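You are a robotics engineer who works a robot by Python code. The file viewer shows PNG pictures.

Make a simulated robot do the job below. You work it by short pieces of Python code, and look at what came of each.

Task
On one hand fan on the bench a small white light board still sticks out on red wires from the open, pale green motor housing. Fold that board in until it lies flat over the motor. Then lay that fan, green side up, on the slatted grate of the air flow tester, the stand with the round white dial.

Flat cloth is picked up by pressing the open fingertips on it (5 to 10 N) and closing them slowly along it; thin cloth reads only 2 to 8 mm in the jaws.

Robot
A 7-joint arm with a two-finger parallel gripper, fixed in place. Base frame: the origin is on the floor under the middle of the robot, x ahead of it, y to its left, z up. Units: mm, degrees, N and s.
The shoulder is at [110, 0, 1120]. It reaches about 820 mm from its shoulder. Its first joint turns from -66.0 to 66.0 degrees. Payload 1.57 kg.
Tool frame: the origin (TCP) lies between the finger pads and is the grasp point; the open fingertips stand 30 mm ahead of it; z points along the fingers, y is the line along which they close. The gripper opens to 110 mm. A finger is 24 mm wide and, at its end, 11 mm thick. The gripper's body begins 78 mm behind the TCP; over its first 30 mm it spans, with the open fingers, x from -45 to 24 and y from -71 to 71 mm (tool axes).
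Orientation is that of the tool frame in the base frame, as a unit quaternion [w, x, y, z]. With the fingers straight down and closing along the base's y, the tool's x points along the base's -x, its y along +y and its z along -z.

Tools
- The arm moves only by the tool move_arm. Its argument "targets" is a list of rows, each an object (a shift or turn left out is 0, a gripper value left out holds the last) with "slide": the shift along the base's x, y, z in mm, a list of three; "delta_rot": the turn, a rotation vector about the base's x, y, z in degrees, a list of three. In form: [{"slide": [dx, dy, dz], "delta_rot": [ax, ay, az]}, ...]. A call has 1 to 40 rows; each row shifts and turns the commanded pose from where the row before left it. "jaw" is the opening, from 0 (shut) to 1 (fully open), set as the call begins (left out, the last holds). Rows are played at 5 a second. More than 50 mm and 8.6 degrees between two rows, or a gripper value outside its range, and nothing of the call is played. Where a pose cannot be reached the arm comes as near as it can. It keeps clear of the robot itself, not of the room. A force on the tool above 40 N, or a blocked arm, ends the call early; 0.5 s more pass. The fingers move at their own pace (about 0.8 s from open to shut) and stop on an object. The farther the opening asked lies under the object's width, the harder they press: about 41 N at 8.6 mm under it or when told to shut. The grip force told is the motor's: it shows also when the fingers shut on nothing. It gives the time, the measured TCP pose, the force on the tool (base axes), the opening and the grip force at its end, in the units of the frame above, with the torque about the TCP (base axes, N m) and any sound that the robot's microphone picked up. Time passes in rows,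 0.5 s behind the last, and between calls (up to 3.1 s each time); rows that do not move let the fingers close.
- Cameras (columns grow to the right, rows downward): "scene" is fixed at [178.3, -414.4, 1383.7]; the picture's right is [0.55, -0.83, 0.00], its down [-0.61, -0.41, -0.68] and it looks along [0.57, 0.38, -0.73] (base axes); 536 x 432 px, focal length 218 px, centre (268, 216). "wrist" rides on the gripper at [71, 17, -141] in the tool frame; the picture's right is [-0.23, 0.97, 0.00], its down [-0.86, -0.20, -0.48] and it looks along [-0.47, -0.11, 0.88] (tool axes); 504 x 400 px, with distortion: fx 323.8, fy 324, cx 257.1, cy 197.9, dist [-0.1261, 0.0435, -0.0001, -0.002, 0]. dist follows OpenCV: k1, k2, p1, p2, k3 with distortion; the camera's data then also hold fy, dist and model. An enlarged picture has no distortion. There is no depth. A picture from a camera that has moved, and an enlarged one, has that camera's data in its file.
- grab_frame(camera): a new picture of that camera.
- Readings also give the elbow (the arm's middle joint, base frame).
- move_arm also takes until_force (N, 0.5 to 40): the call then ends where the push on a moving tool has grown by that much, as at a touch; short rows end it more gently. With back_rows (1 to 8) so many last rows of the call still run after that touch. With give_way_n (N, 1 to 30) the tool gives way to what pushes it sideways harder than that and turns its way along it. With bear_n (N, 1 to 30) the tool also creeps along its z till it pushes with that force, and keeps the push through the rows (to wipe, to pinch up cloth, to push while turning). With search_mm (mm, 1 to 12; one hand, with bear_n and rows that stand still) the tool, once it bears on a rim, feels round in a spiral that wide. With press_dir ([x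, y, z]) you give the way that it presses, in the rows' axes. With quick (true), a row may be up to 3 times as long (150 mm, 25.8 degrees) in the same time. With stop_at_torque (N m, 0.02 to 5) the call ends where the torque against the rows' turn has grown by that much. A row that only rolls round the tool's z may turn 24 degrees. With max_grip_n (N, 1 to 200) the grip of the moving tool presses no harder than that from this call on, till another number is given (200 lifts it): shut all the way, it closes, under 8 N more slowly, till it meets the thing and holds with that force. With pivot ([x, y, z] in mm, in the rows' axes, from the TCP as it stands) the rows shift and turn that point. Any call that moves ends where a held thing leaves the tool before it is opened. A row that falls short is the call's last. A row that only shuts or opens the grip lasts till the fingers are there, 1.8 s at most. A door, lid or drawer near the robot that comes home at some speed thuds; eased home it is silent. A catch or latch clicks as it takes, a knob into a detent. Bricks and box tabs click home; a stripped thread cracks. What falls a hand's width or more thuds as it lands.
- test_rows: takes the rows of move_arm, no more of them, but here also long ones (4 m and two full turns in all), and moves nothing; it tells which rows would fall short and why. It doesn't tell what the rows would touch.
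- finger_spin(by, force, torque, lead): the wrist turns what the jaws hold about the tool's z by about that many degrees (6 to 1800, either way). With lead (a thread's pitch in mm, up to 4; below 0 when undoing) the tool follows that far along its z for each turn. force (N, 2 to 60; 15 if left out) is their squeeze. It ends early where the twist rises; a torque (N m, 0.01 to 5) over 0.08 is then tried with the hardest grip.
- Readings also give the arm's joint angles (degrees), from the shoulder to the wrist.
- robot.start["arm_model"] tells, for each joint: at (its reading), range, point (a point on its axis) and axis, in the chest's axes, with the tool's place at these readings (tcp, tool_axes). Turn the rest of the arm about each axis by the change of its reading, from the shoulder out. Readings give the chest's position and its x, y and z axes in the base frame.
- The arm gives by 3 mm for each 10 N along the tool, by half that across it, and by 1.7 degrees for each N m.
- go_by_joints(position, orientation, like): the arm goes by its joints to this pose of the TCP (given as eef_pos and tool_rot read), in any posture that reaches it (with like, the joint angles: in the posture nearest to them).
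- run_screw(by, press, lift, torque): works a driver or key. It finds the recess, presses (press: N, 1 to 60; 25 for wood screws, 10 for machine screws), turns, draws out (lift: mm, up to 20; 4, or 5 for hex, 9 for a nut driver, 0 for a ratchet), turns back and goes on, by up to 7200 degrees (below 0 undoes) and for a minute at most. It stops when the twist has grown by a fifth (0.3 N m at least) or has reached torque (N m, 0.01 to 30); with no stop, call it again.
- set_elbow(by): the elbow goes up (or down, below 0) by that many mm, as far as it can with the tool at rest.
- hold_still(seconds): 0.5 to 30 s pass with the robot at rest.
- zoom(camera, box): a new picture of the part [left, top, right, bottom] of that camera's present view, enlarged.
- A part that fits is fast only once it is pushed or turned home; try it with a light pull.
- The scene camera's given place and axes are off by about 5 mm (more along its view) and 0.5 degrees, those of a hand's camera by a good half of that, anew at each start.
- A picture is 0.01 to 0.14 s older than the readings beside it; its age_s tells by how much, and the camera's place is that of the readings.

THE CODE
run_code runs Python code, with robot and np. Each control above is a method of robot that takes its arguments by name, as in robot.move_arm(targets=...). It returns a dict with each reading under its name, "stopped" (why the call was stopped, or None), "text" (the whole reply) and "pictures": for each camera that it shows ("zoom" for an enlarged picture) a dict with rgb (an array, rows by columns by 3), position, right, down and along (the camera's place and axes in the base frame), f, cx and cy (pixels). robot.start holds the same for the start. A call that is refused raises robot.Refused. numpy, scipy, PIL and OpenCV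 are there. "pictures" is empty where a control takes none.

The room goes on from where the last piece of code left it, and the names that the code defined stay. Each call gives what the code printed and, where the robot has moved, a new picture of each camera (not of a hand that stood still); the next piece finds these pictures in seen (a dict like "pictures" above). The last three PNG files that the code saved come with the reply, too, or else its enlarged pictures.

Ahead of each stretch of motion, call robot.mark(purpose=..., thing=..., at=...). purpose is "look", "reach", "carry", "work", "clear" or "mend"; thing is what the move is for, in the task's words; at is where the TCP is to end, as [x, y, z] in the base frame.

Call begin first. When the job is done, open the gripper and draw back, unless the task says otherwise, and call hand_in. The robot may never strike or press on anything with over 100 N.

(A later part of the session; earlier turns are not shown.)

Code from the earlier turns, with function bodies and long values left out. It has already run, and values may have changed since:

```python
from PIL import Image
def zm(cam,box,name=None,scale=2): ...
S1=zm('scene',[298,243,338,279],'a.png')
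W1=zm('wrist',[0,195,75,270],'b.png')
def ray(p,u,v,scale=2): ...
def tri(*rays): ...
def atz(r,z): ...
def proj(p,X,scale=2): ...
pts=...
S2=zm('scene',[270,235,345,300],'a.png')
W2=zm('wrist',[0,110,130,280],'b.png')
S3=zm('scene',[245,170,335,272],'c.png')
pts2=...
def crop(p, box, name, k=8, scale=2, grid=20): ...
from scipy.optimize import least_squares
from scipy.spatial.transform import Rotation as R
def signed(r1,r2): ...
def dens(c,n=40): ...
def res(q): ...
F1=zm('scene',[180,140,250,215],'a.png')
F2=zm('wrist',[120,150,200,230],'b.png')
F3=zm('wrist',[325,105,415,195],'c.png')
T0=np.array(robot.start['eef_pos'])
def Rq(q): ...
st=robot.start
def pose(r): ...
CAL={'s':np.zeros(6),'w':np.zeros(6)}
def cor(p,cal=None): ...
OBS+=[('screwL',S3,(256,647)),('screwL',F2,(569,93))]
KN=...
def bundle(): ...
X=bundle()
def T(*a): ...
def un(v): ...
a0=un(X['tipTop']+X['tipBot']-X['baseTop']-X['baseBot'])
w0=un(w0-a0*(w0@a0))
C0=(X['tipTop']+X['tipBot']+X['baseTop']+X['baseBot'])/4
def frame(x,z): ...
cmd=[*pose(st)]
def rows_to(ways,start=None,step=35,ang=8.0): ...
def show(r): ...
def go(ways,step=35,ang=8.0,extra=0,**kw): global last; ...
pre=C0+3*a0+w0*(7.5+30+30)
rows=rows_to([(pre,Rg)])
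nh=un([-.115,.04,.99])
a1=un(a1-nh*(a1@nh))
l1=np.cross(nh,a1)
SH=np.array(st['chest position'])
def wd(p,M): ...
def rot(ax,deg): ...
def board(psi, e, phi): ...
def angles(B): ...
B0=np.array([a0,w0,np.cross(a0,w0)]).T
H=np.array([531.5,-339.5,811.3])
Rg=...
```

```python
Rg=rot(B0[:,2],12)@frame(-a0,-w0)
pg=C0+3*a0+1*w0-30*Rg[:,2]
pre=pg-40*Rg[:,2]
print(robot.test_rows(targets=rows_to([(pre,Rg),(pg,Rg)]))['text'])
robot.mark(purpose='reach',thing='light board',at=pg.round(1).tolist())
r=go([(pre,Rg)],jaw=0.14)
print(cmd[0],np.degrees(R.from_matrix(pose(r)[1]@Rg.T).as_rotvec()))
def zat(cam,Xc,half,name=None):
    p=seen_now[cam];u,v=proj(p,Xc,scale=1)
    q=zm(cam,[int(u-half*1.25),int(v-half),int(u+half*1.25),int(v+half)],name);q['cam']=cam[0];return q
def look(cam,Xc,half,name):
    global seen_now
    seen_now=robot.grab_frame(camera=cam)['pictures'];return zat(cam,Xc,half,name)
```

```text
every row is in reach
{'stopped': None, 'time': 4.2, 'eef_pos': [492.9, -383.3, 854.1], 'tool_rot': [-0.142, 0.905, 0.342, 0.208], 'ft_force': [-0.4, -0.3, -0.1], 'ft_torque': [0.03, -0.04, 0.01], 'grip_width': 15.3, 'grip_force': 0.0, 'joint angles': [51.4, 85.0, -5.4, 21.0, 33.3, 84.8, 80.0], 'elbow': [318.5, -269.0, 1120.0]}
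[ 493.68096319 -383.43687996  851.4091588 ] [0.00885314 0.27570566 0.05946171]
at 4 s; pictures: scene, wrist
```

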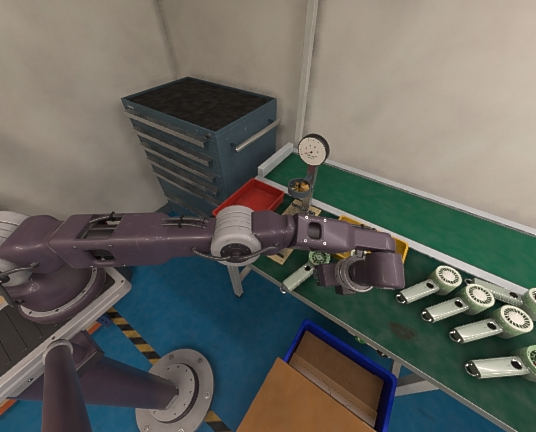

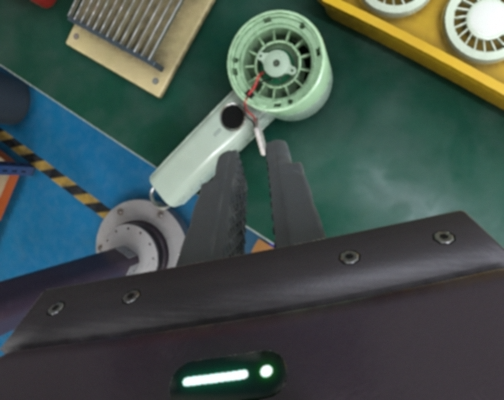

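```python
g=robot.grab_frame(camera='wrist');show(g);print(g['text'])
W4=zm('wrist',[205,80,305,165],'a.png');W4['cam']='w'
W5=zm('wrist',[205,5,345,125],'b.png');W5['cam']='w'
W6=zm('wrist',[55,0,255,220],'c.png');W6['cam']='w'
for nm,p in (('W4',W4),('W5',W5),('W6',W6)):
    print(nm,p['position'],{k:tuple(proj(cor(p),v).round().astype(int).tolist()) for k,v in X.items()})
```

```text
{'stopped': None}
taken
W4 [ 515.3 -410.5 1009.6] {'button': (289, 414), 'earL': (548, -159), 'earR': (836, -21), 'holeFar': (932, -460), 'holeR': (811, 271), 'hub': (690, -89), 'led1': (510, 561), 'led2': (526, 617), 'led3': (544, 672), 'ledind': (156, 551), 'loopL': (-382, 999), 'loopR': (-250, 1168), 'nub': (737, -182), 'screwL': (-1204, -409), 'screwR': (-421, 58), 'sqR': (694, 306), 'sqfarL': (604, -512), 'sqfarR': (1076, -204), 'tipTop': (575, 760), 'tipBot': (555, 654), 'baseTop': (500, 513), 'baseBot': (499, 418)}
W5 [ 515.3 -410.5 1009.6] {'button': (230, 784), 'earL': (403, 399), 'earR': (597, 492), 'holeFar': (661, 197), 'holeR': (580, 688), 'hub': (499, 446), 'led1': (378, 883), 'led2': (389, 921), 'led3': (401, 957), 'ledind': (141, 876), 'loopL': (-221, 1177), 'loopR': (-132, 1290), 'nub': (530, 384), 'screwL': (-773, 231), 'screwR': (-247, 545), 'sqR': (502, 712), 'sqfarL': (441, 163), 'sqfarR': (758, 369), 'tipTop': (421, 1017), 'tipBot': (408, 945), 'baseTop': (371, 851), 'baseBot': (371, 787)}
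W6 [ 515.3 -410.5 1009.6] {'button': (785, 465), 'earL': (881, 254), 'earR': (987, 305), 'holeFar': (1022, 144), 'holeR': (978, 413), 'hub': (933, 280), 'led1': (867, 519), 'led2': (873, 540), 'led3': (879, 560), 'ledind': (736, 516), 'loopL': (538, 681), 'loopR': (587, 743), 'nub': (950, 246), 'screwL': (235, 162), 'screwR': (524, 334), 'sqR': (934, 426), 'sqfarL': (901, 124), 'sqfarR': (1075, 238), 'tipTop': (890, 593), 'tipBot': (883, 554), 'baseTop': (863, 502), 'baseBot': (863, 467)}
at 4 s; pictures: a.png, b.png, c.png
```

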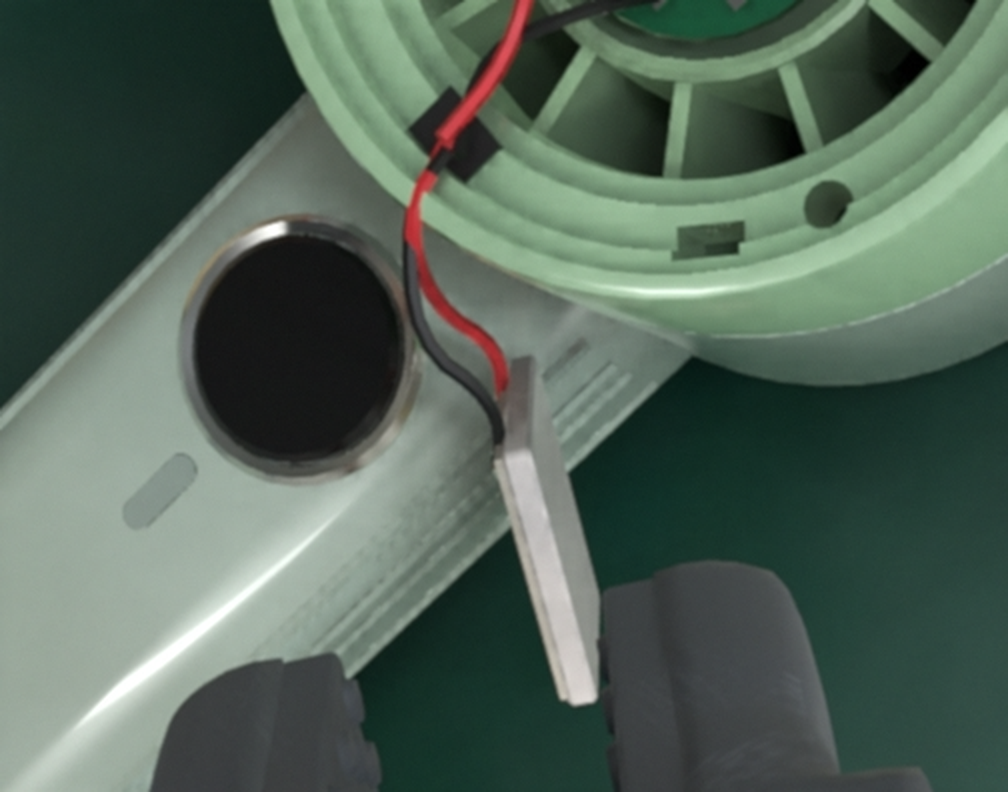

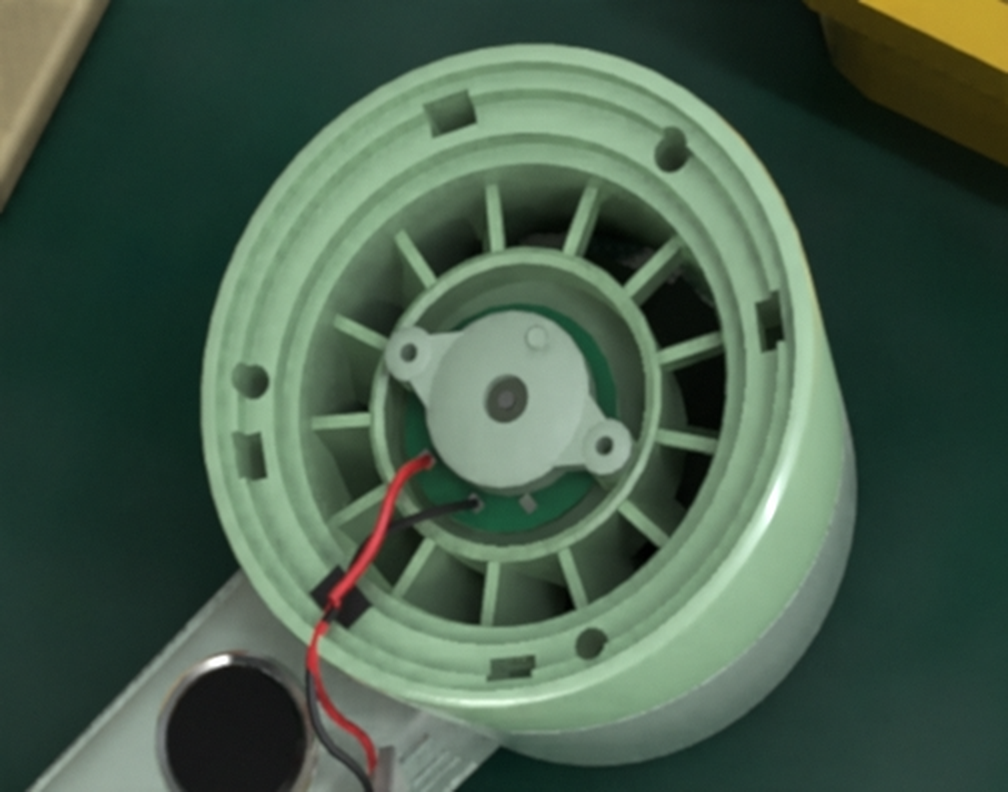

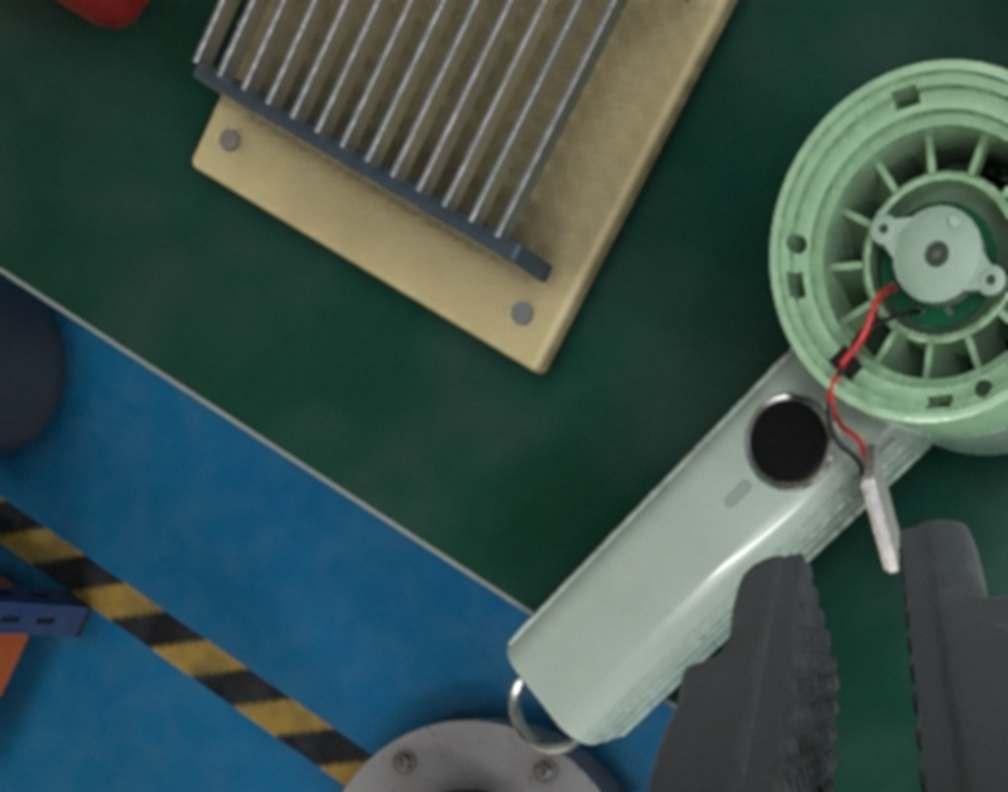

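```python
for k,uv in {'hub':(506,398),'earL':(409,352),'earR':(605,445),'nub':(538,337),'holeFar':(671,149),'holeR':(590,643),'sqR':(512,667),'sqfarL':(450,113),'sqfarR':(771,321)}.items(): OBS.append((k,W5,uv))
OBS+=[('button',W4,(299,348)),('ledind',W4,(160,491)),('screwL',W6,(230,140)),('screwR',W6,(522,313))]
# tool pose at the picture: from the camera's pose
Mw=np.array([st['pictures']['wrist'][k] for k in('right','down','along')]).T
p0_,R0_=pose(st);CAMR=R0_.T@Mw;CAMP=R0_.T@(st['pictures']['wrist']['position']-p0_)
def tool_of(p):
    M=np.array([p['right'],p['down'],p['along']]).T@CAMR.T;return p['position']-M@CAMP,M
tp,tM=tool_of(W4);print(tp,last['eef_pos'])
for y,uv in ((-8.1,(336,654)),(8.1,(603,590))):
    print(proj(cor(W4),tp+tM@[11.5,y,30]),uv);KN.append((tp+tM@[11.5,y,30],W4,uv))
OBS+=[('tipTop',S1,(485,815)),('tipTop',W1,(72,84)),('tipTop',W4,(580,700)),('baseTop',S1,(473,634)),('baseTop',W1,(127,214)),('baseTop',W4,(513,452)),('baseBot',W1,(272,201)),('baseBot',W4,(517,360)),('baseBot',S1,(438,616))]
X2=bundle();print(X2)
print('clip',T((W4,(443,141)),(W1,(256,328)),(S1,(440,463))))
print('tipBot',T((W1,(215,71)),(S1,(437,783))))
```

```text
[ 495.56568752 -380.61251369  855.04767263] [492.9, -383.3, 854.1]
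[335.27153357 655.73838421] (336, 654)
[594.67917747 596.31661488] (603, 590)
cal [ 1.45  4.36  0.72 -0.03 -0.42 -0.75 -1.47 -1.25  2.03 -0.34  0.36 -0.01] rms 0.38 max 1.5
{'baseBot': array([ 529.5, -344.4,  792.5]), 'baseTop': array([ 522.9, -350.6,  803.7]), 'button': array([ 521.8, -327.7,  788.7]), 'earL': array([ 563.3, -331.3,  809.5]), 'earR': array([ 564.2, -353.9,  810.2]), 'holeFar': array([ 589.4, -346.5,  815.6]), 'holeR': array([ 546.9, -362.8,  810.9]), 'hub': array([ 563.7, -342.5,  809.6]), 'led1': array([ 520.5, -349.9,  793. ]), 'led2': array([ 517.5, -352.3,  789.8]), 'led3': array([ 514.7, -354.8,  786.5]), 'ledind': array([ 507. , -322.5,  786.1]), 'loopL': array([ 445.8, -290.2,  764.4]), 'loopR': array([ 439.3, -308.8,  763.7]), 'nub': array([ 570. , -342.7,  811. ]), 'screwL': array([ 516.5, -139.3,  757.3]), 'screwR': array([ 516.7, -238.5,  757.4]), 'sqR': array([ 541.3, -356.9,  810. ]), 'sqfarL': array([ 583.3, -325. ,  814.9]), 'sqfarR': array([ 579.9, -363.1,  815.1]), 'tipTop': array([ 510.2, -361. ,  789.5])}
clip (array([ 537.9, -337.6,  811. ]), [0.3, 0.4, 0.1])
tipBot (array([ 516.2, -353.3,  779.5]), [0.1, 0.1])
at 4 s; pictures: none, as the robot has not moved
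```

```python
print(CAMP)
print(last['text'])
print(tool_of(last['pictures']['wrist'])[0] if last['pictures'] else None, tool_of(seen['wrist'])[0],tool_of(W6)[0])
print(np.degrees(R.from_matrix(tool_of(W6)[1]@Rg.T).as_rotvec()))
t=robot.test_rows(targets=[{'slide':[0,0,0]}]);print({k:v for k,v in t.items() if k!='pictures'})
```

```text
[  69.9          16.71716628 -141.43371717]
time: 4.2
eef_pos: [492.9, -383.3, 854.1]
tool_rot: [-0.142, 0.905, 0.342, 0.208]
ft_force: [-0.4, -0.3, -0.1]
ft_torque: [0.03, -0.04, 0.01]
grip_width: 15.3
grip_force: 0.0
joint angles: [51.4, 85.0, -5.4, 21.0, 33.3, 84.8, 80.0]
elbow: [318.5, -269.0, 1120.0]
joints allow a turn about the tool's z of: [90.0, -260.0]
chest position: [110.4, 0.9, 1120.4]
chest axes: [[1.0, 0.0, 0.0], [0.0, 1.0, 0.0], [0.0, 0.0, 1.0]]
None [ 495.56568752 -380.61251369  855.04767263] [ 495.56568752 -380.61251369  855.04767263]
[0.16382952 0.43397795 0.08391565]
{'stopped': None, 'text': 'every row is in reach', 'every row is in reach': ''}
at 4 s; pictures: scene, wrist
```

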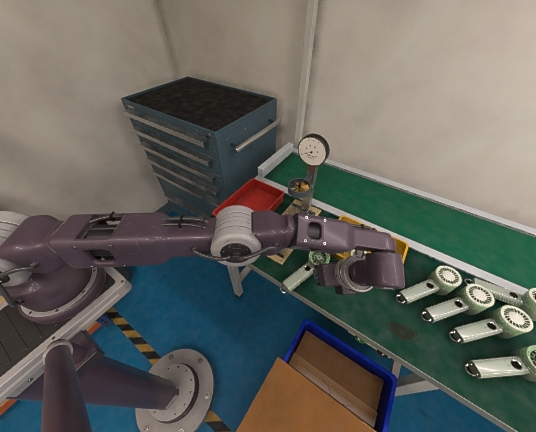

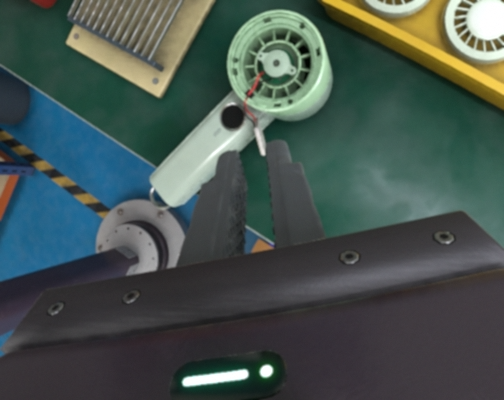

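```python
h=robot.hold_still(seconds=0.5);show(h)
g=robot.grab_frame(camera='wrist')['pictures']['wrist']
hp,hM=pose(h);print(tool_of(g)[0],hM.T@(g['position']-hp))
am=st['arm_model']
def fk(q):
    p=np.array(am['tcp'],float);M=np.array(am['tool_axes']).T
    for i in range(6,-1,-1):
        D=rot(am['axis'][i],q[i]-am['at'][i]);c=np.array(am['point'][i]);p=c+D@(p-c);M=D@M
    return p+SH,M
print(fk(h['joint angles'])[0],fk(st['joint angles'])[0])
```

```text
{'stopped': None, 'time': 4.7, 'eef_pos': [493.2, -383.4, 854.0], 'tool_rot': [-0.141, 0.905, 0.343, 0.209], 'ft_force': [0.5, 0.4, 0.2], 'ft_torque': [-0.04, -0.01, -0.02], 'grip_width': 15.3, 'grip_force': 0.1, 'joint angles': [51.4, 84.7, -5.5, 21.6, 33.4, 84.3, 79.6], 'elbow': [318.1, -267.3, 1122.4]}
[ 496.33613822 -381.11598167  854.03121819] [  73.62130257   17.77777844 -139.44764036]
[ 494.96304557 -382.71049837  854.72602622] [467.08246486 -13.64437631 990.20095827]
at 5 s; pictures: scene, wrist
```

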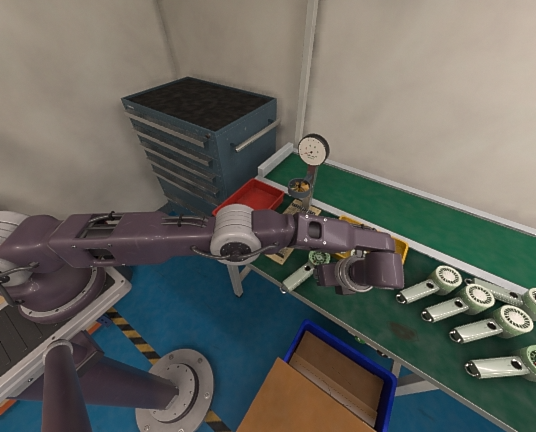

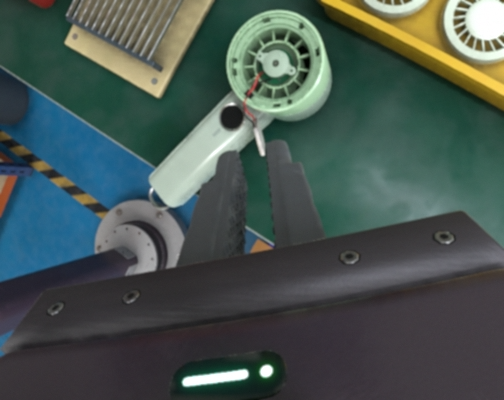

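```python
X=X2
a0=un(X['tipTop']-X['baseTop']);w0=X['baseTop']-X['baseBot'];w0=un(w0-a0*(w0@a0));n0=np.cross(a0,w0)
B0=np.array([a0,w0,n0]).T;C0=(X['baseBot']+X['tipTop'])/2
H=np.array([537.9,-337.6,811.0]);print(B0.T@(C0-H),angles(B0))
def sync():
    g=robot.grab_frame(camera='wrist')['pictures']['wrist'];p,M=tool_of(g)
    M=R.from_matrix(M).as_matrix()
    print('tool',p.round(1),'vs cmd',(p-cmd[0]).round(1),np.degrees(R.from_matrix(M@cmd[1].T).as_rotvec()).round(1));return p,M
cmd[:]=sync()
Rg=rot(n0,12)@frame(-a0,-w0)
pg=C0+5*a0+1*w0-30*Rg[:,2]
print(pg,wd(pg,Rg),cmd[1].T@(pg-cmd[0]))
t=robot.test_rows(targets=rows_to([(pg,Rg)],step=8))['text'];print(t)
if 'every' in t:
    robot.mark(purpose='reach',thing='light board',at=pg.round(1).tolist())
    go([(pg,Rg)],step=8)
    sync()
    W7=zm('wrist',[185,80,325,200],'a.png');W7['cam']='w'
    S7=zm('scene',[298,246,343,286],'b.png');S7['cam']='s'
    print({k:proj(cor(W7),X[k]).round() for k in('baseTop','baseBot','tipTop','button')})
```

```text
[30.88169139  0.28004591 -0.23497058] [219.3139657  -40.8619689    2.44989498]
tool [ 496.3 -381.1  854. ] vs cmd [2.7 2.3 2.6] [-0.   0.4  0.2]
[ 506.05024534 -365.67709908  814.7376709 ] 554.4708995398294 [-3.30633404 -0.04736165 43.19458003]
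every row is in reach
{'stopped': None, 'time': 6.3, 'eef_pos': [503.8, -366.8, 814.3], 'tool_rot': [-0.099, 0.909, 0.334, 0.231], 'ft_force': [-0.1, -0.5, -0.8], 'ft_torque': [0.0, 0.01, 0.0], 'grip_width': 15.3, 'grip_force': 0.1, 'joint angles': [49.2, 80.5, -6.1, 41.7, 39.0, 65.7, 70.2], 'elbow': [328.1, -256.0, 1149.3]}
tool [ 504.4 -365.4  814.5] vs cmd [-1.6  0.3 -0.3] [-0.1 -0.1 -0.1]
{'baseTop': array([480., 434.]), 'baseBot': array([474., 351.]), 'tipTop': array([537., 644.]), 'button': array([275., 348.])}
at 6 s; pictures: scene, wrist, a.png, b.png
```

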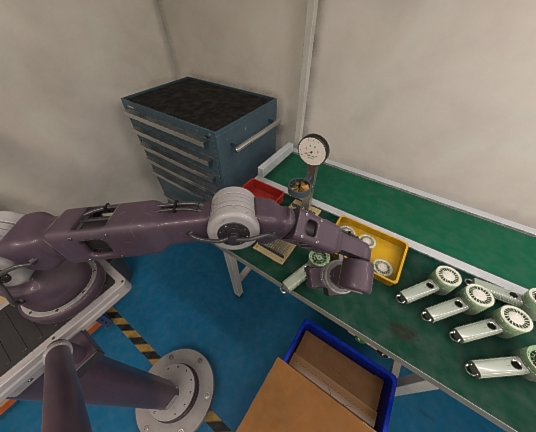

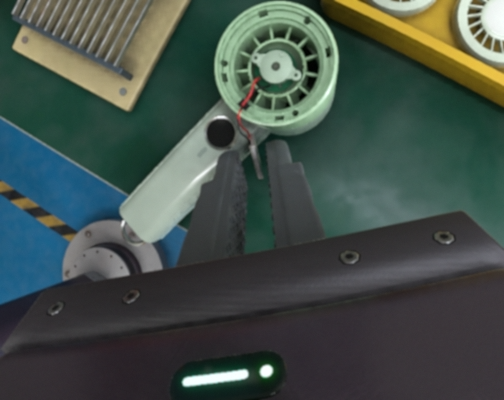

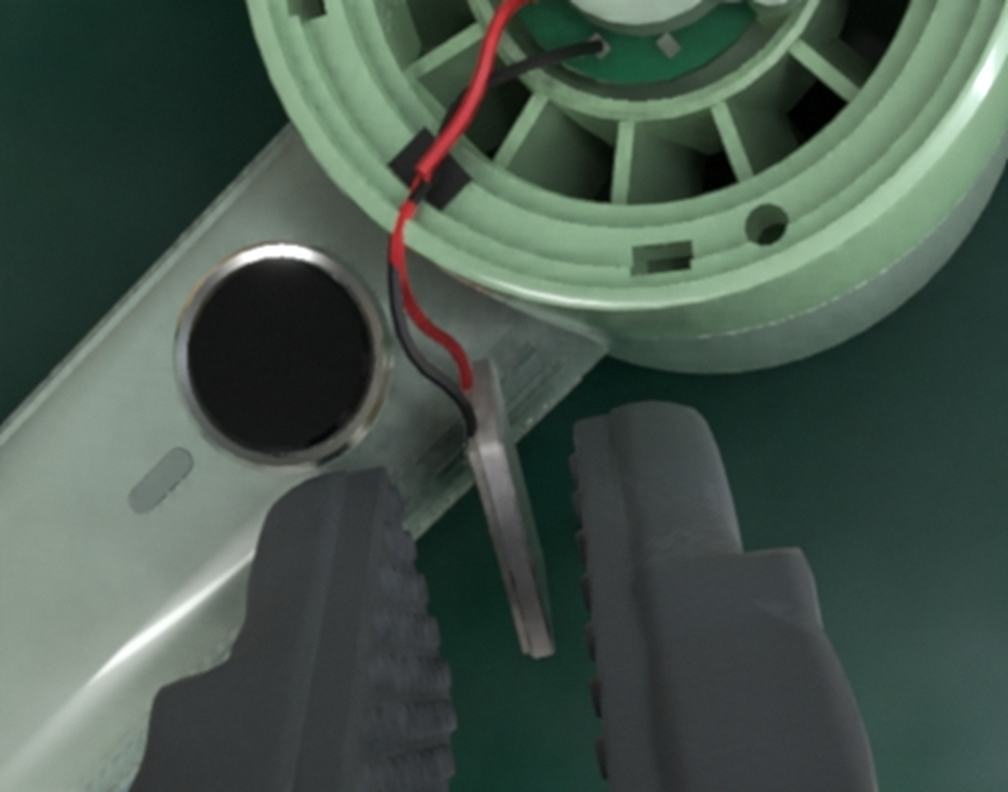

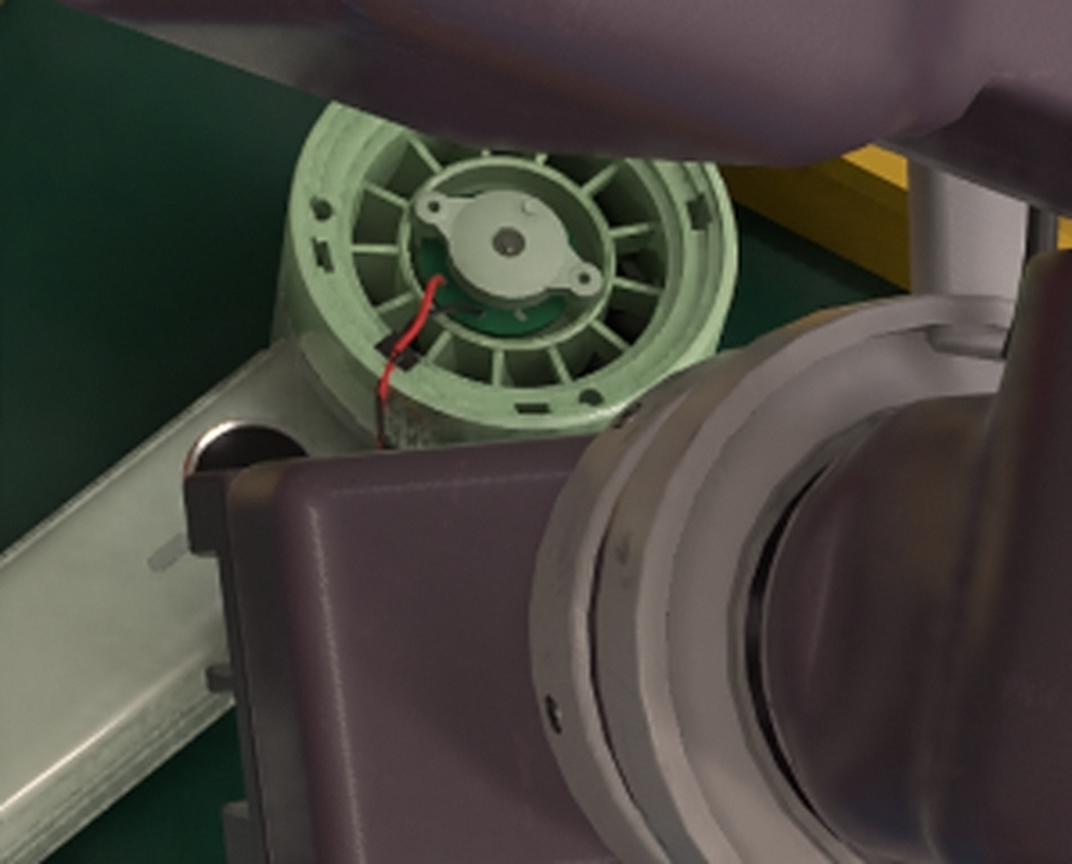

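```python
r=robot.move_arm(targets=[{'slide':[0,0,0]}],jaw=0,max_grip_n=7);show(r)
tp,tM=sync()
W8=zm('wrist',[185,80,325,200],'a.png');W8['cam']='w'
W9=zm('wrist',[180,0,370,160],'b.png');W9['cam']='w'
print({k:proj(cor(W9),X[k]).round() for k in X})
```

```text
{'stopped': None, 'time': 7.5, 'eef_pos': [504.1, -367.0, 814.1], 'tool_rot': [-0.097, 0.909, 0.333, 0.231], 'ft_force': [1.3, 0.0, 1.3], 'ft_torque': [0.05, -0.06, -0.03], 'grip_width': 2.2, 'grip_force': 8.4, 'joint angles': [49.3, 80.6, -6.1, 41.7, 39.1, 65.7, 70.2], 'elbow': [328.1, -256.0, 1149.3]}
tool [ 503.8 -365.4  814.9] vs cmd [-2.2  0.3  0.2] [-0.1 -0.3 -0.2]
{'baseBot': array([384., 659.]), 'baseTop': array([389., 717.]), 'button': array([243., 657.]), 'earL': array([407., 294.]), 'earR': array([595., 378.]), 'holeFar': array([652., 102.]), 'holeR': array([588., 560.]), 'hub': array([499., 337.]), 'led1': array([387., 746.]), 'led2': array([396., 780.]), 'led3': array([407., 813.]), 'ledind': array([158., 745.]), 'loopL': array([-181., 1029.]), 'loopR': array([ -94., 1130.]), 'nub': array([529., 278.]), 'screwL': array([-740.,  172.]), 'screwR': array([-226.,  453.]), 'sqR': array([514., 584.]), 'sqfarL': array([440.,  71.]), 'sqfarR': array([750., 260.]), 'tipTop': array([430., 867.])}
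at 8 s; pictures: scene, wrist, a.png, b.png
```

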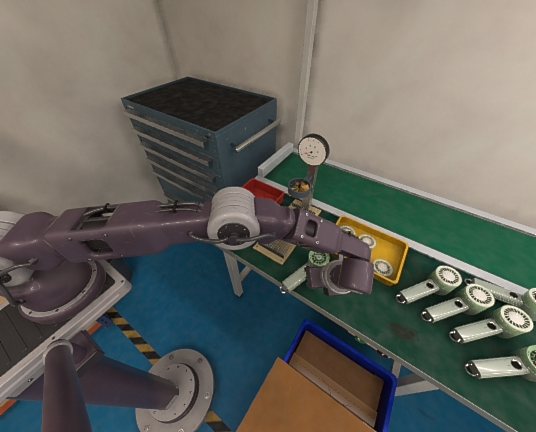

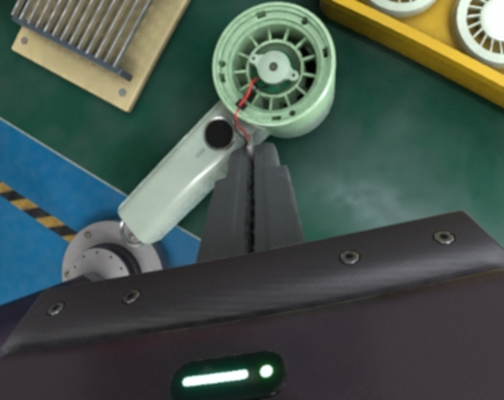

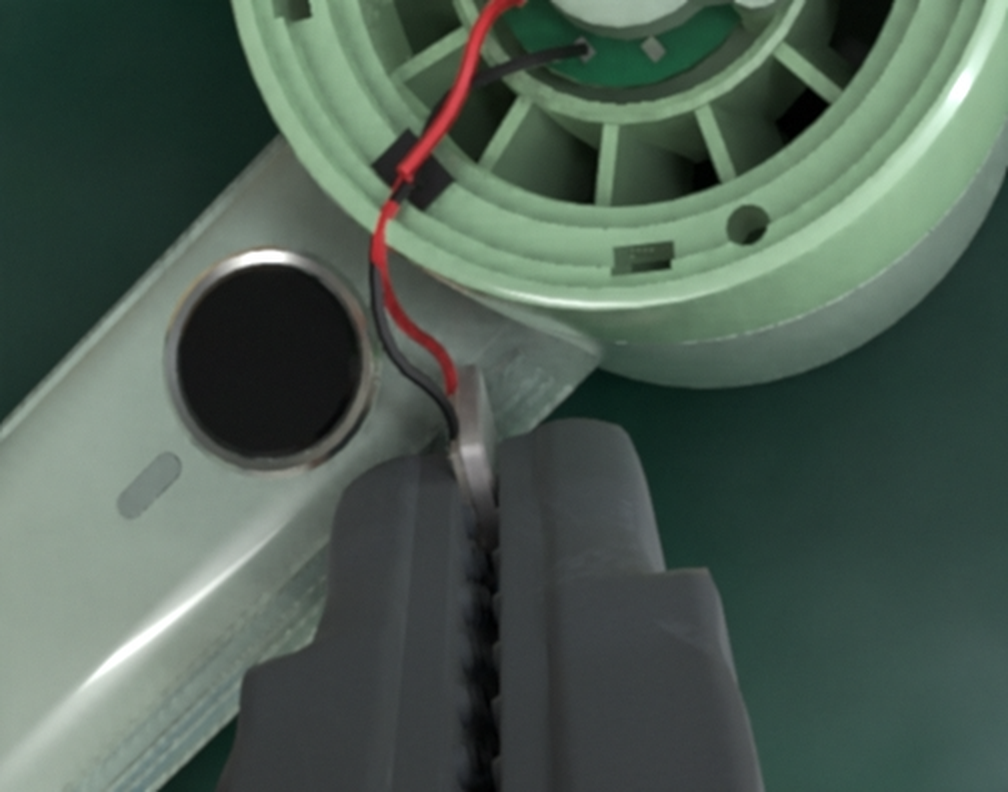

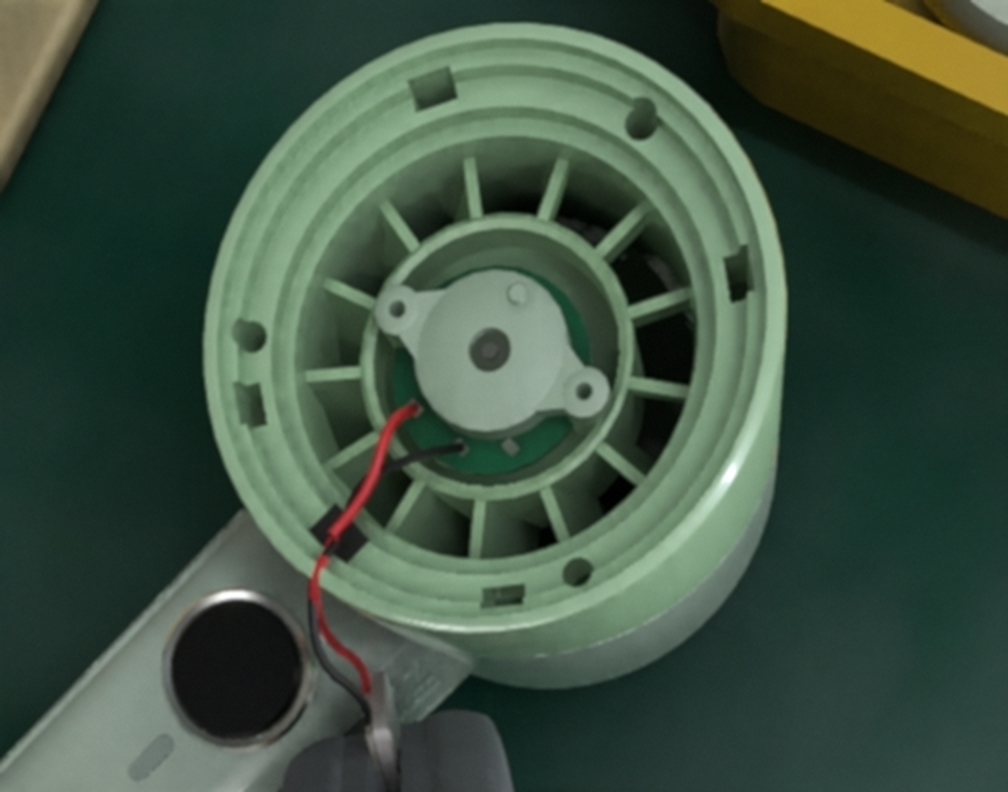

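```python
import cv2
def up(p): return cv2.resize(cv2.cvtColor(p['rgb'],cv2.COLOR_RGB2GRAY),None,fx=2,fy=2,interpolation=cv2.INTER_CUBIC)
def match(pa,pb,uv,h=25,s=30):
    A,B=up(pa),up(pb);u,v=map(int,uv);pad=100
    A=cv2.copyMakeBorder(A,pad,pad,pad,pad,cv2.BORDER_REPLICATE);B=cv2.copyMakeBorder(B,pad,pad,pad,pad,cv2.BORDER_REPLICATE);u+=pad;v+=pad
    m=cv2.matchTemplate(B[v-h-s:v+h+s+1,u-h-s:u+h+s+1],A[v-h:v+h+1,u-h:u+h+1],cv2.TM_CCOEFF_NORMED)
    j,i=np.unravel_index(m.argmax(),m.shape)
    def sub(a,b,c): return .5*(a-c)/(a-2*b+c)
    try: return np.array([i-s+sub(*m[j,i-1:i+2]),j-s+sub(*m[j-1:j+2,i])]),m.max()
    except Exception: return np.array([i-s,j-s]),0
c7=cor(W7)
feat=[((421,176),811,25),((662,258),810,35),((766,224),811,28),((668,45),804,20),((599,47),804,20),((280,355),788.7,115),((161,480),786,42),((308,12),810,10)]
PP=[];DD=[]
for uv,z,hh in feat:
    d,q=match(W7,W8,uv,hh);print(uv,d.round(1),round(float(q),2));PP.append(atz(ray(c7,*uv),z));DD.append(d)
for uv in [(487,447),(485,365),(452,342),(400,250),(420,360),(465,410)]: print('board',uv,match(W7,W8,uv,18))
def f(x):
    D=R.from_rotvec(np.radians(x[3:])).as_matrix()
    return np.concatenate([proj(c7,H+x[:3]+D@(p-H))-proj(c7,p)-d for p,d in zip(PP[:7],DD[:7])])
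s=least_squares(f,np.zeros(6));print(s.x.round(2),s.fun.round(1),(0.4*np.sqrt(np.diag(np.linalg.inv(s.jac.T@s.jac)))).round(2))
Q=np.array([X[k] for k in('holeFar','holeR','sqR','sqfarL','sqfarR')]);nh=np.linalg.svd(Q-Q.mean(0))[2][2];nh*=np.sign(nh[2]);print('nh',nh,(X['hub']-Q.mean(0))@nh,(H-Q.mean(0))@nh)
a1=X['hub']-H;a1=un(a1-nh*(a1@nh));t1=np.cross(nh,a1);B1=np.array([a1,t1,nh]).T
for nm,Bf in(('up',B1),('down',B1@np.diag([1,-1,-1]))):
    rv=R.from_matrix(Bf@B0.T).as_rotvec();print(nm,un(rv).round(3),np.degrees(np.linalg.norm(rv)),(B1.T@un(rv)).round(3))
Image.fromarray(np.dstack([up(W7),up(W8),up(W8)])).save('a.png')
S8=zm('scene',[298,246,343,286]);S8['cam']='s'
Image.fromarray(np.dstack([up(S7),up(S8),up(S8)])).save('b.png')
S9=zm('scene',[270,235,345,300]);S9['cam']='s'
Image.fromarray(np.dstack([up(S2),up(S9),up(S9)])).save('c.png')
```

```text
(421, 176) [-17.9   0.6] 0.99
(662, 258) [-18.9   0.2] 0.99
(766, 224) [-18.9   0.2] 0.99
(668, 45) [-15.2   3.6] 0.98
(599, 47) [-14.9   3.3] 0.97
(280, 355) [-11.3   5.3] 0.96
(161, 480) [-12.    4.7] 0.97
(308, 12) [-14.3   2. ] 0.99
board (487, 447) (array([-17.98427281,   1.16311549]), np.float32(0.959047))
board (485, 365) (array([-14.19686143,   6.80616724]), np.float32(0.87423015))
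board (452, 342) (array([-16.00144371,   3.01292755]), np.float32(0.98111105))
board (400, 250) (array([-18.39822617,   0.10295106]), np.float32(0.9942728))
board (420, 360) (array([-17.64770827,   1.56716943]), np.float32(0.97943914))
board (465, 410) (array([-18.00970156,   2.08787238]), np.float32(0.9822209))
[-0.66  1.2   0.07 -1.52  0.72 -0.33] [ 0.1 -0.3  0.   0.2 -0.   0.1  0.  -0.1 -0.1  0.1 -0.4 -0.1  0.3  0.1] [0.03 0.03 0.15 0.1  0.09 0.06]
nh [-0.12216517  0.01480718  0.99239932] -3.0032327897709834 1.6105428575067813
up [-0.45   0.569  0.688] 168.59283863934738 [-0.46   0.481  0.746]
down [-0.113 -0.834  0.541] 125.5209188935762 [ 0.112 -0.835  0.538]
at 8 s; pictures: a.png, b.png, c.png
```

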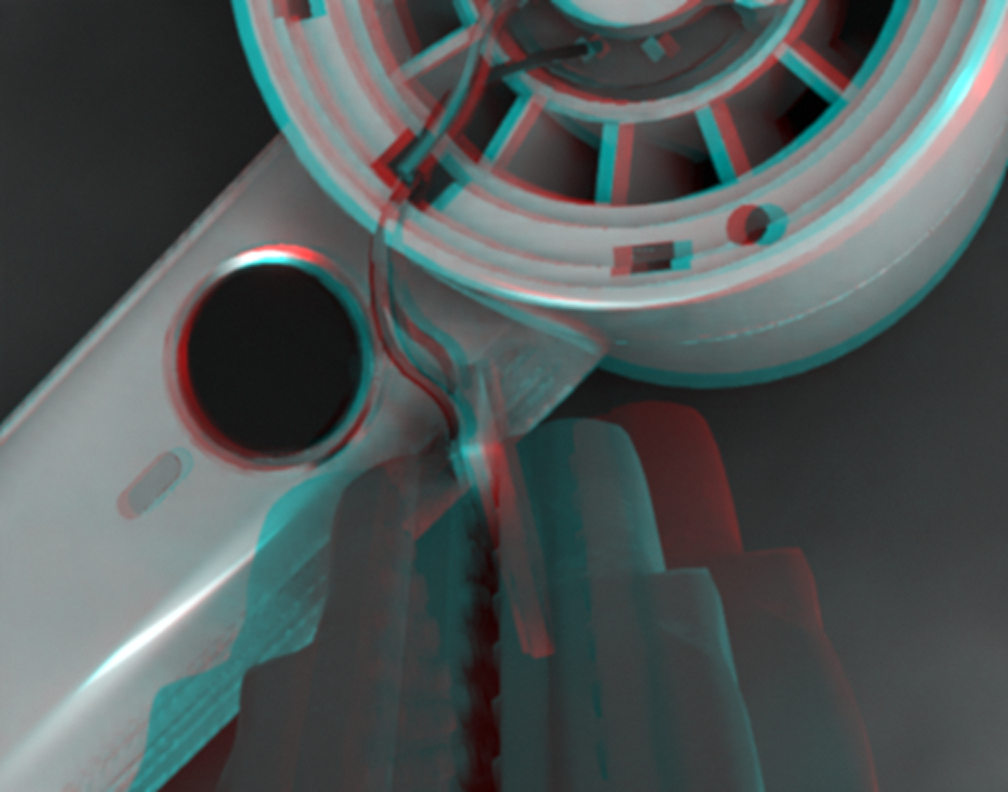

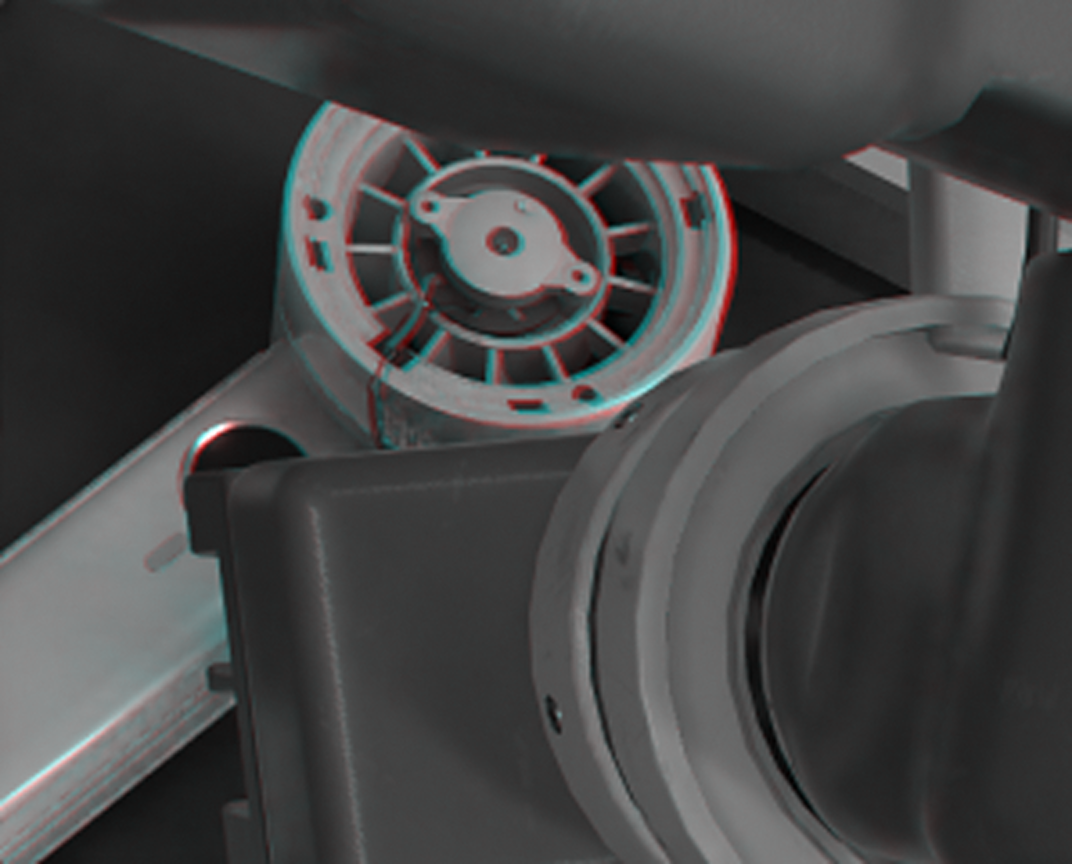

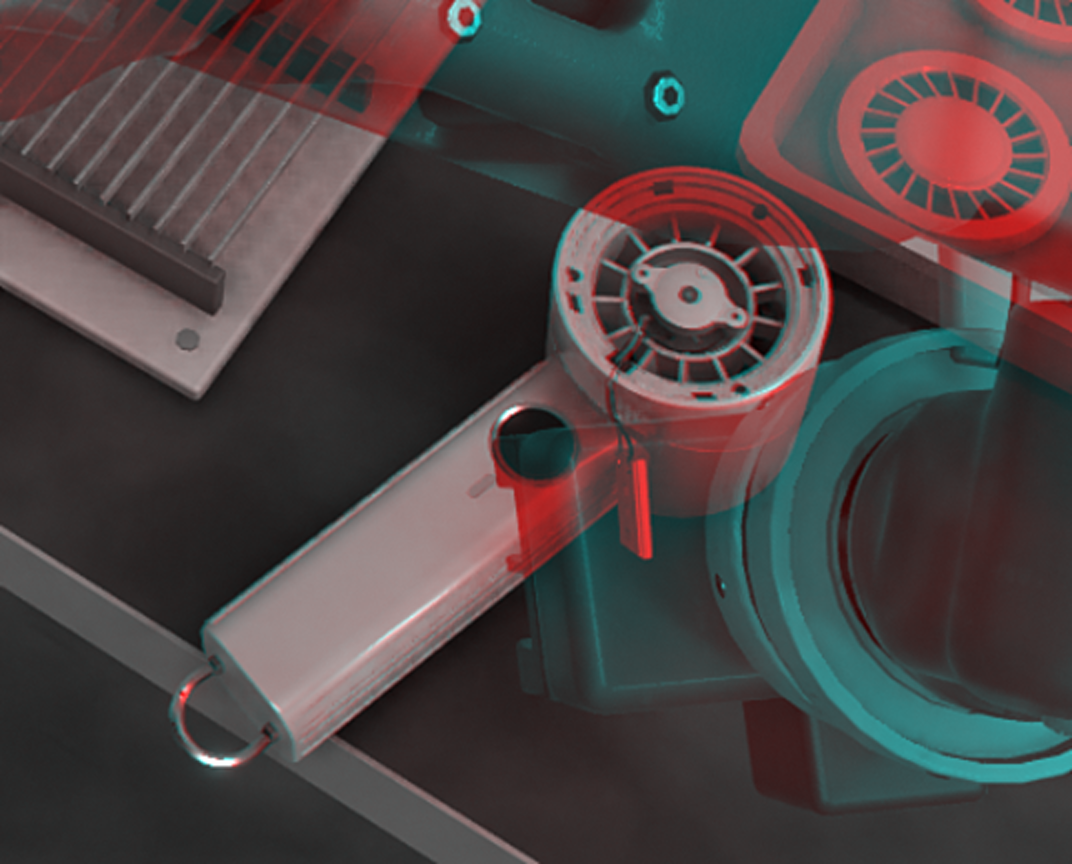

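```python
def fanfit(obs,prior=None):
    def f(x):
        D=R.from_rotvec(np.radians(x[3:])).as_matrix();o=[]
        for k,p,uv in obs:
            q=cor(p);Y=H+x[:3]+D@(X[k]-H);o+=list((proj(q,Y)-uv)*((Y-q['position'])@q['along'])/(2*q['f']))
        return np.array(o)
    s=least_squares(f,np.zeros(6));print('fan shift',s.x[:3].round(1),'turn',s.x[3:].round(1),'rms',np.sqrt(np.mean(s.fun**2)).round(2));return s.x
X['clip']=H.copy()
x9=fanfit([(k,W9,uv) for k,uv in {'hub':(489,349),'earL':(397,309),'earR':(584,391),'nub':(518,293),'holeFar':(641,118),'holeR':(577,571),'sqR':(503,596),'sqfarL':(432,87),'sqfarR':(738,274),'button':(238,668),'ledind':(153,756),'clip':(333,535)}.items()])
tp,tM=tool_of(W9);tM=R.from_matrix(tM).as_matrix()
Ht=tM.T@(H+x9[:3]-tp);print('clip in tool',Ht,'planned',Rg.T@(H-pg),'by ray',tM.T@(atz(ray(cor(W9),333,535),811)-tp))
kup=un(R.from_matrix(B1@B0.T).as_rotvec())
def arc(k,deg,n,start=None,Htool=None):
    p,M=start or cmd;c=p+M@(Ht if Htool is None else Htool)
    return [(c+rot(k,deg*i/n)@(p-c),rot(k,deg*i/n)@M) for i in range(1,n+1)]
ways=arc(kup,168,21)
RC=X['hub']+nh*5.2
for i,(p,M) in enumerate(ways):
    cs=np.array([p+M@[x,y,z] for x in(-12,-6,0,6,12) for y in(-12,0,12) for z in (30,20,10)])
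    hh=(cs-RC)@nh;rr=np.linalg.norm(cs-RC-np.outer(hh,nh),axis=1)
    cl=np.maximum(hh,rr-31).min()
    print(8*(i+1),p.round(),M[:,2].round(2),round(wd(p,M)),angles(rot(kup,8*(i+1))@B0).round(),'finger clearance',cl.round(1))
print(robot.test_rows(targets=rows_to(ways,ang=8.5))['text'])
```

```text
fan shift [-1.4  0.6 -0.8] turn [-1.3  0.4 -0.3] rms 0.1
clip in tool [35.58004151 -0.11771223 25.18397469] planned [35.36372685 -0.23497058 23.79185071] by ray [36.01264115  0.09178257 24.53555984]
8 [ 509. -368.  819.] [ 0.24  0.31 -0.92] 565 [225. -35.   3.] finger clearance 5.0
16 [ 513. -370.  823.] [ 0.14  0.27 -0.95] 575 [229. -29.   4.] finger clearance 4.5
24 [ 518. -371.  827.] [ 0.04  0.22 -0.98] 585 [234. -24.   5.] finger clearance 3.7
32 [ 523. -372.  831.] [-0.05  0.16 -0.99] 593 [239. -18.   7.] finger clearance 2.3
40 [ 528. -372.  834.] [-0.14  0.08 -0.99] 601 [244. -13.  10.] finger clearance 0.2
48 [ 533. -371.  837.] [-0.23  0.   -0.97] 607 [249.  -8.  13.] finger clearance -0.1
56 [ 539. -369.  839.] [-0.3  -0.08 -0.95] 613 [254.  -3.  16.] finger clearance -1.7
64 [ 544. -367.  841.] [-0.36 -0.17 -0.92] 617 [260.   2.  19.] finger clearance -3.6
72 [ 549. -364.  842.] [-0.41 -0.27 -0.87] 620 [265.   6.  23.] finger clearance -5.5
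80 [ 554. -361.  843.] [-0.45 -0.36 -0.82] 622 [272.   9.  28.] finger clearance -5.0
88 [ 559. -357.  843.] [-0.47 -0.45 -0.76] 622 [278.  13.  33.] finger clearance -4.8
96 [ 563. -353.  842.] [-0.48 -0.55 -0.69] 621 [285.  15.  38.] finger clearance -4.7
104 [ 567. -349.  841.] [-0.48 -0.63 -0.61] 619 [292.  17.  44.] finger clearance -5.0
112 [ 571. -344.  839.] [-0.46 -0.71 -0.53] 615 [299.  19.  50.] finger clearance -5.4
120 [ 573. -339.  836.] [-0.42 -0.79 -0.45] 610 [307.  19.  56.] finger clearance -6.1
128 [ 575. -334.  834.] [-0.38 -0.85 -0.37] 604 [314.  19.  62.] finger clearance -7.0
136 [ 576. -329.  830.] [-0.32 -0.9  -0.28] 597 [322.  18.  68.] finger clearance -8.1
144 [ 577. -324.  827.] [-0.25 -0.95 -0.2 ] 589 [329.  16.  74.] finger clearance -9.3
152 [ 576. -320.  823.] [-0.17 -0.98 -0.12] 580 [336.  14.  79.] finger clearance -10.7
160 [ 575. -315.  818.] [-0.08 -1.   -0.05] 570 [342.  11.  85.] finger clearance -12.2
168 [ 574. -311.  814.] [ 0.01 -1.    0.01] 560 [349.   7.  89.] finger clearance -13.8
would fall short: row 5, 6, 7, 8, 9, 10, 11, 12 (row 5: the arm is stretched; short by 4.0 mm and 4.0 degrees; another posture of the arm reaches the last pose)
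at 8 s; pictures: scene, wrist
```

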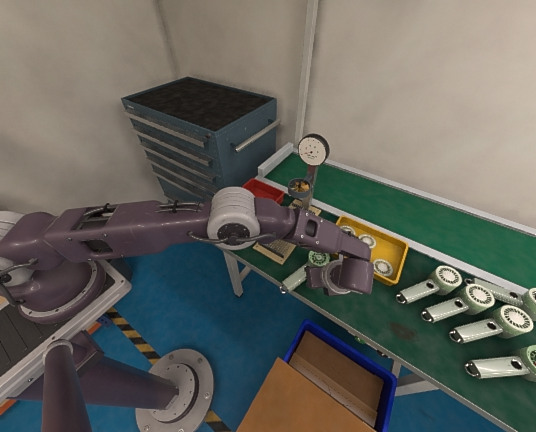

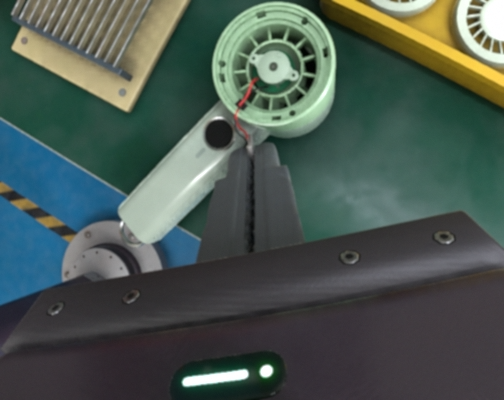

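```python
Ht=np.array([35.7,0,24.6])
kp=un(n0+0.15*np.array([0,0,1]))
ways=arc(kp,13,4)
robot.mark(purpose='work',thing='light board',at=ways[-1][0].round(1).tolist())
r=go(ways,until_force=8)
sync()
W10=zm('wrist',[185,80,325,200]);W10['cam']='w'
Image.fromarray(np.dstack([up(W8),up(W10),up(W10)])).save('a.png')
W11=zm('wrist',[180,0,370,160],'b.png');W11['cam']='w'
print({k:proj(cor(W11),X[k]).round() for k in X})
S10=zm('scene',[270,235,345,300]);S10['cam']='s'
Image.fromarray(np.dstack([up(S2),up(S10),up(S10)])).save('c.png')
```

```text
{'stopped': None, 'time': 8.8, 'eef_pos': [506.3, -365.9, 824.1], 'tool_rot': [-0.066, 0.922, 0.36, 0.129], 'ft_force': [-2.5, -0.3, 1.4], 'ft_torque': [0.06, -0.03, 0.05], 'grip_width': 2.2, 'grip_force': 8.4, 'joint angles': [41.3, 78.0, -13.1, 43.5, 33.0, 63.8, 77.0], 'elbow': [357.2, -222.9, 1165.7]}
tool [ 507.7 -366.6  823. ] vs cmd [-1.1 -1.  -1.2] [ 0.1 -0.3  0.1]
{'baseBot': array([364., 632.]), 'baseTop': array([371., 712.]), 'button': array([221., 616.]), 'earL': array([397., 281.]), 'earR': array([588., 386.]), 'holeFar': array([663.,  95.]), 'holeR': array([573., 579.]), 'hub': array([492., 334.]), 'led1': array([366., 720.]), 'led2': array([374., 749.]), 'led3': array([383., 776.]), 'ledind': array([136., 698.]), 'loopL': array([-197.,  934.]), 'loopR': array([-106., 1030.]), 'nub': array([525., 275.]), 'screwL': array([-914.,  -49.]), 'screwR': array([-290.,  323.]), 'sqR': array([499., 597.]), 'sqfarL': array([439.,  40.]), 'sqfarR': array([754., 280.]), 'tipTop': array([404., 835.]), 'clip': array([328., 531.])}
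at 9 s; pictures: scene, wrist, a.png, b.png, c.png
```

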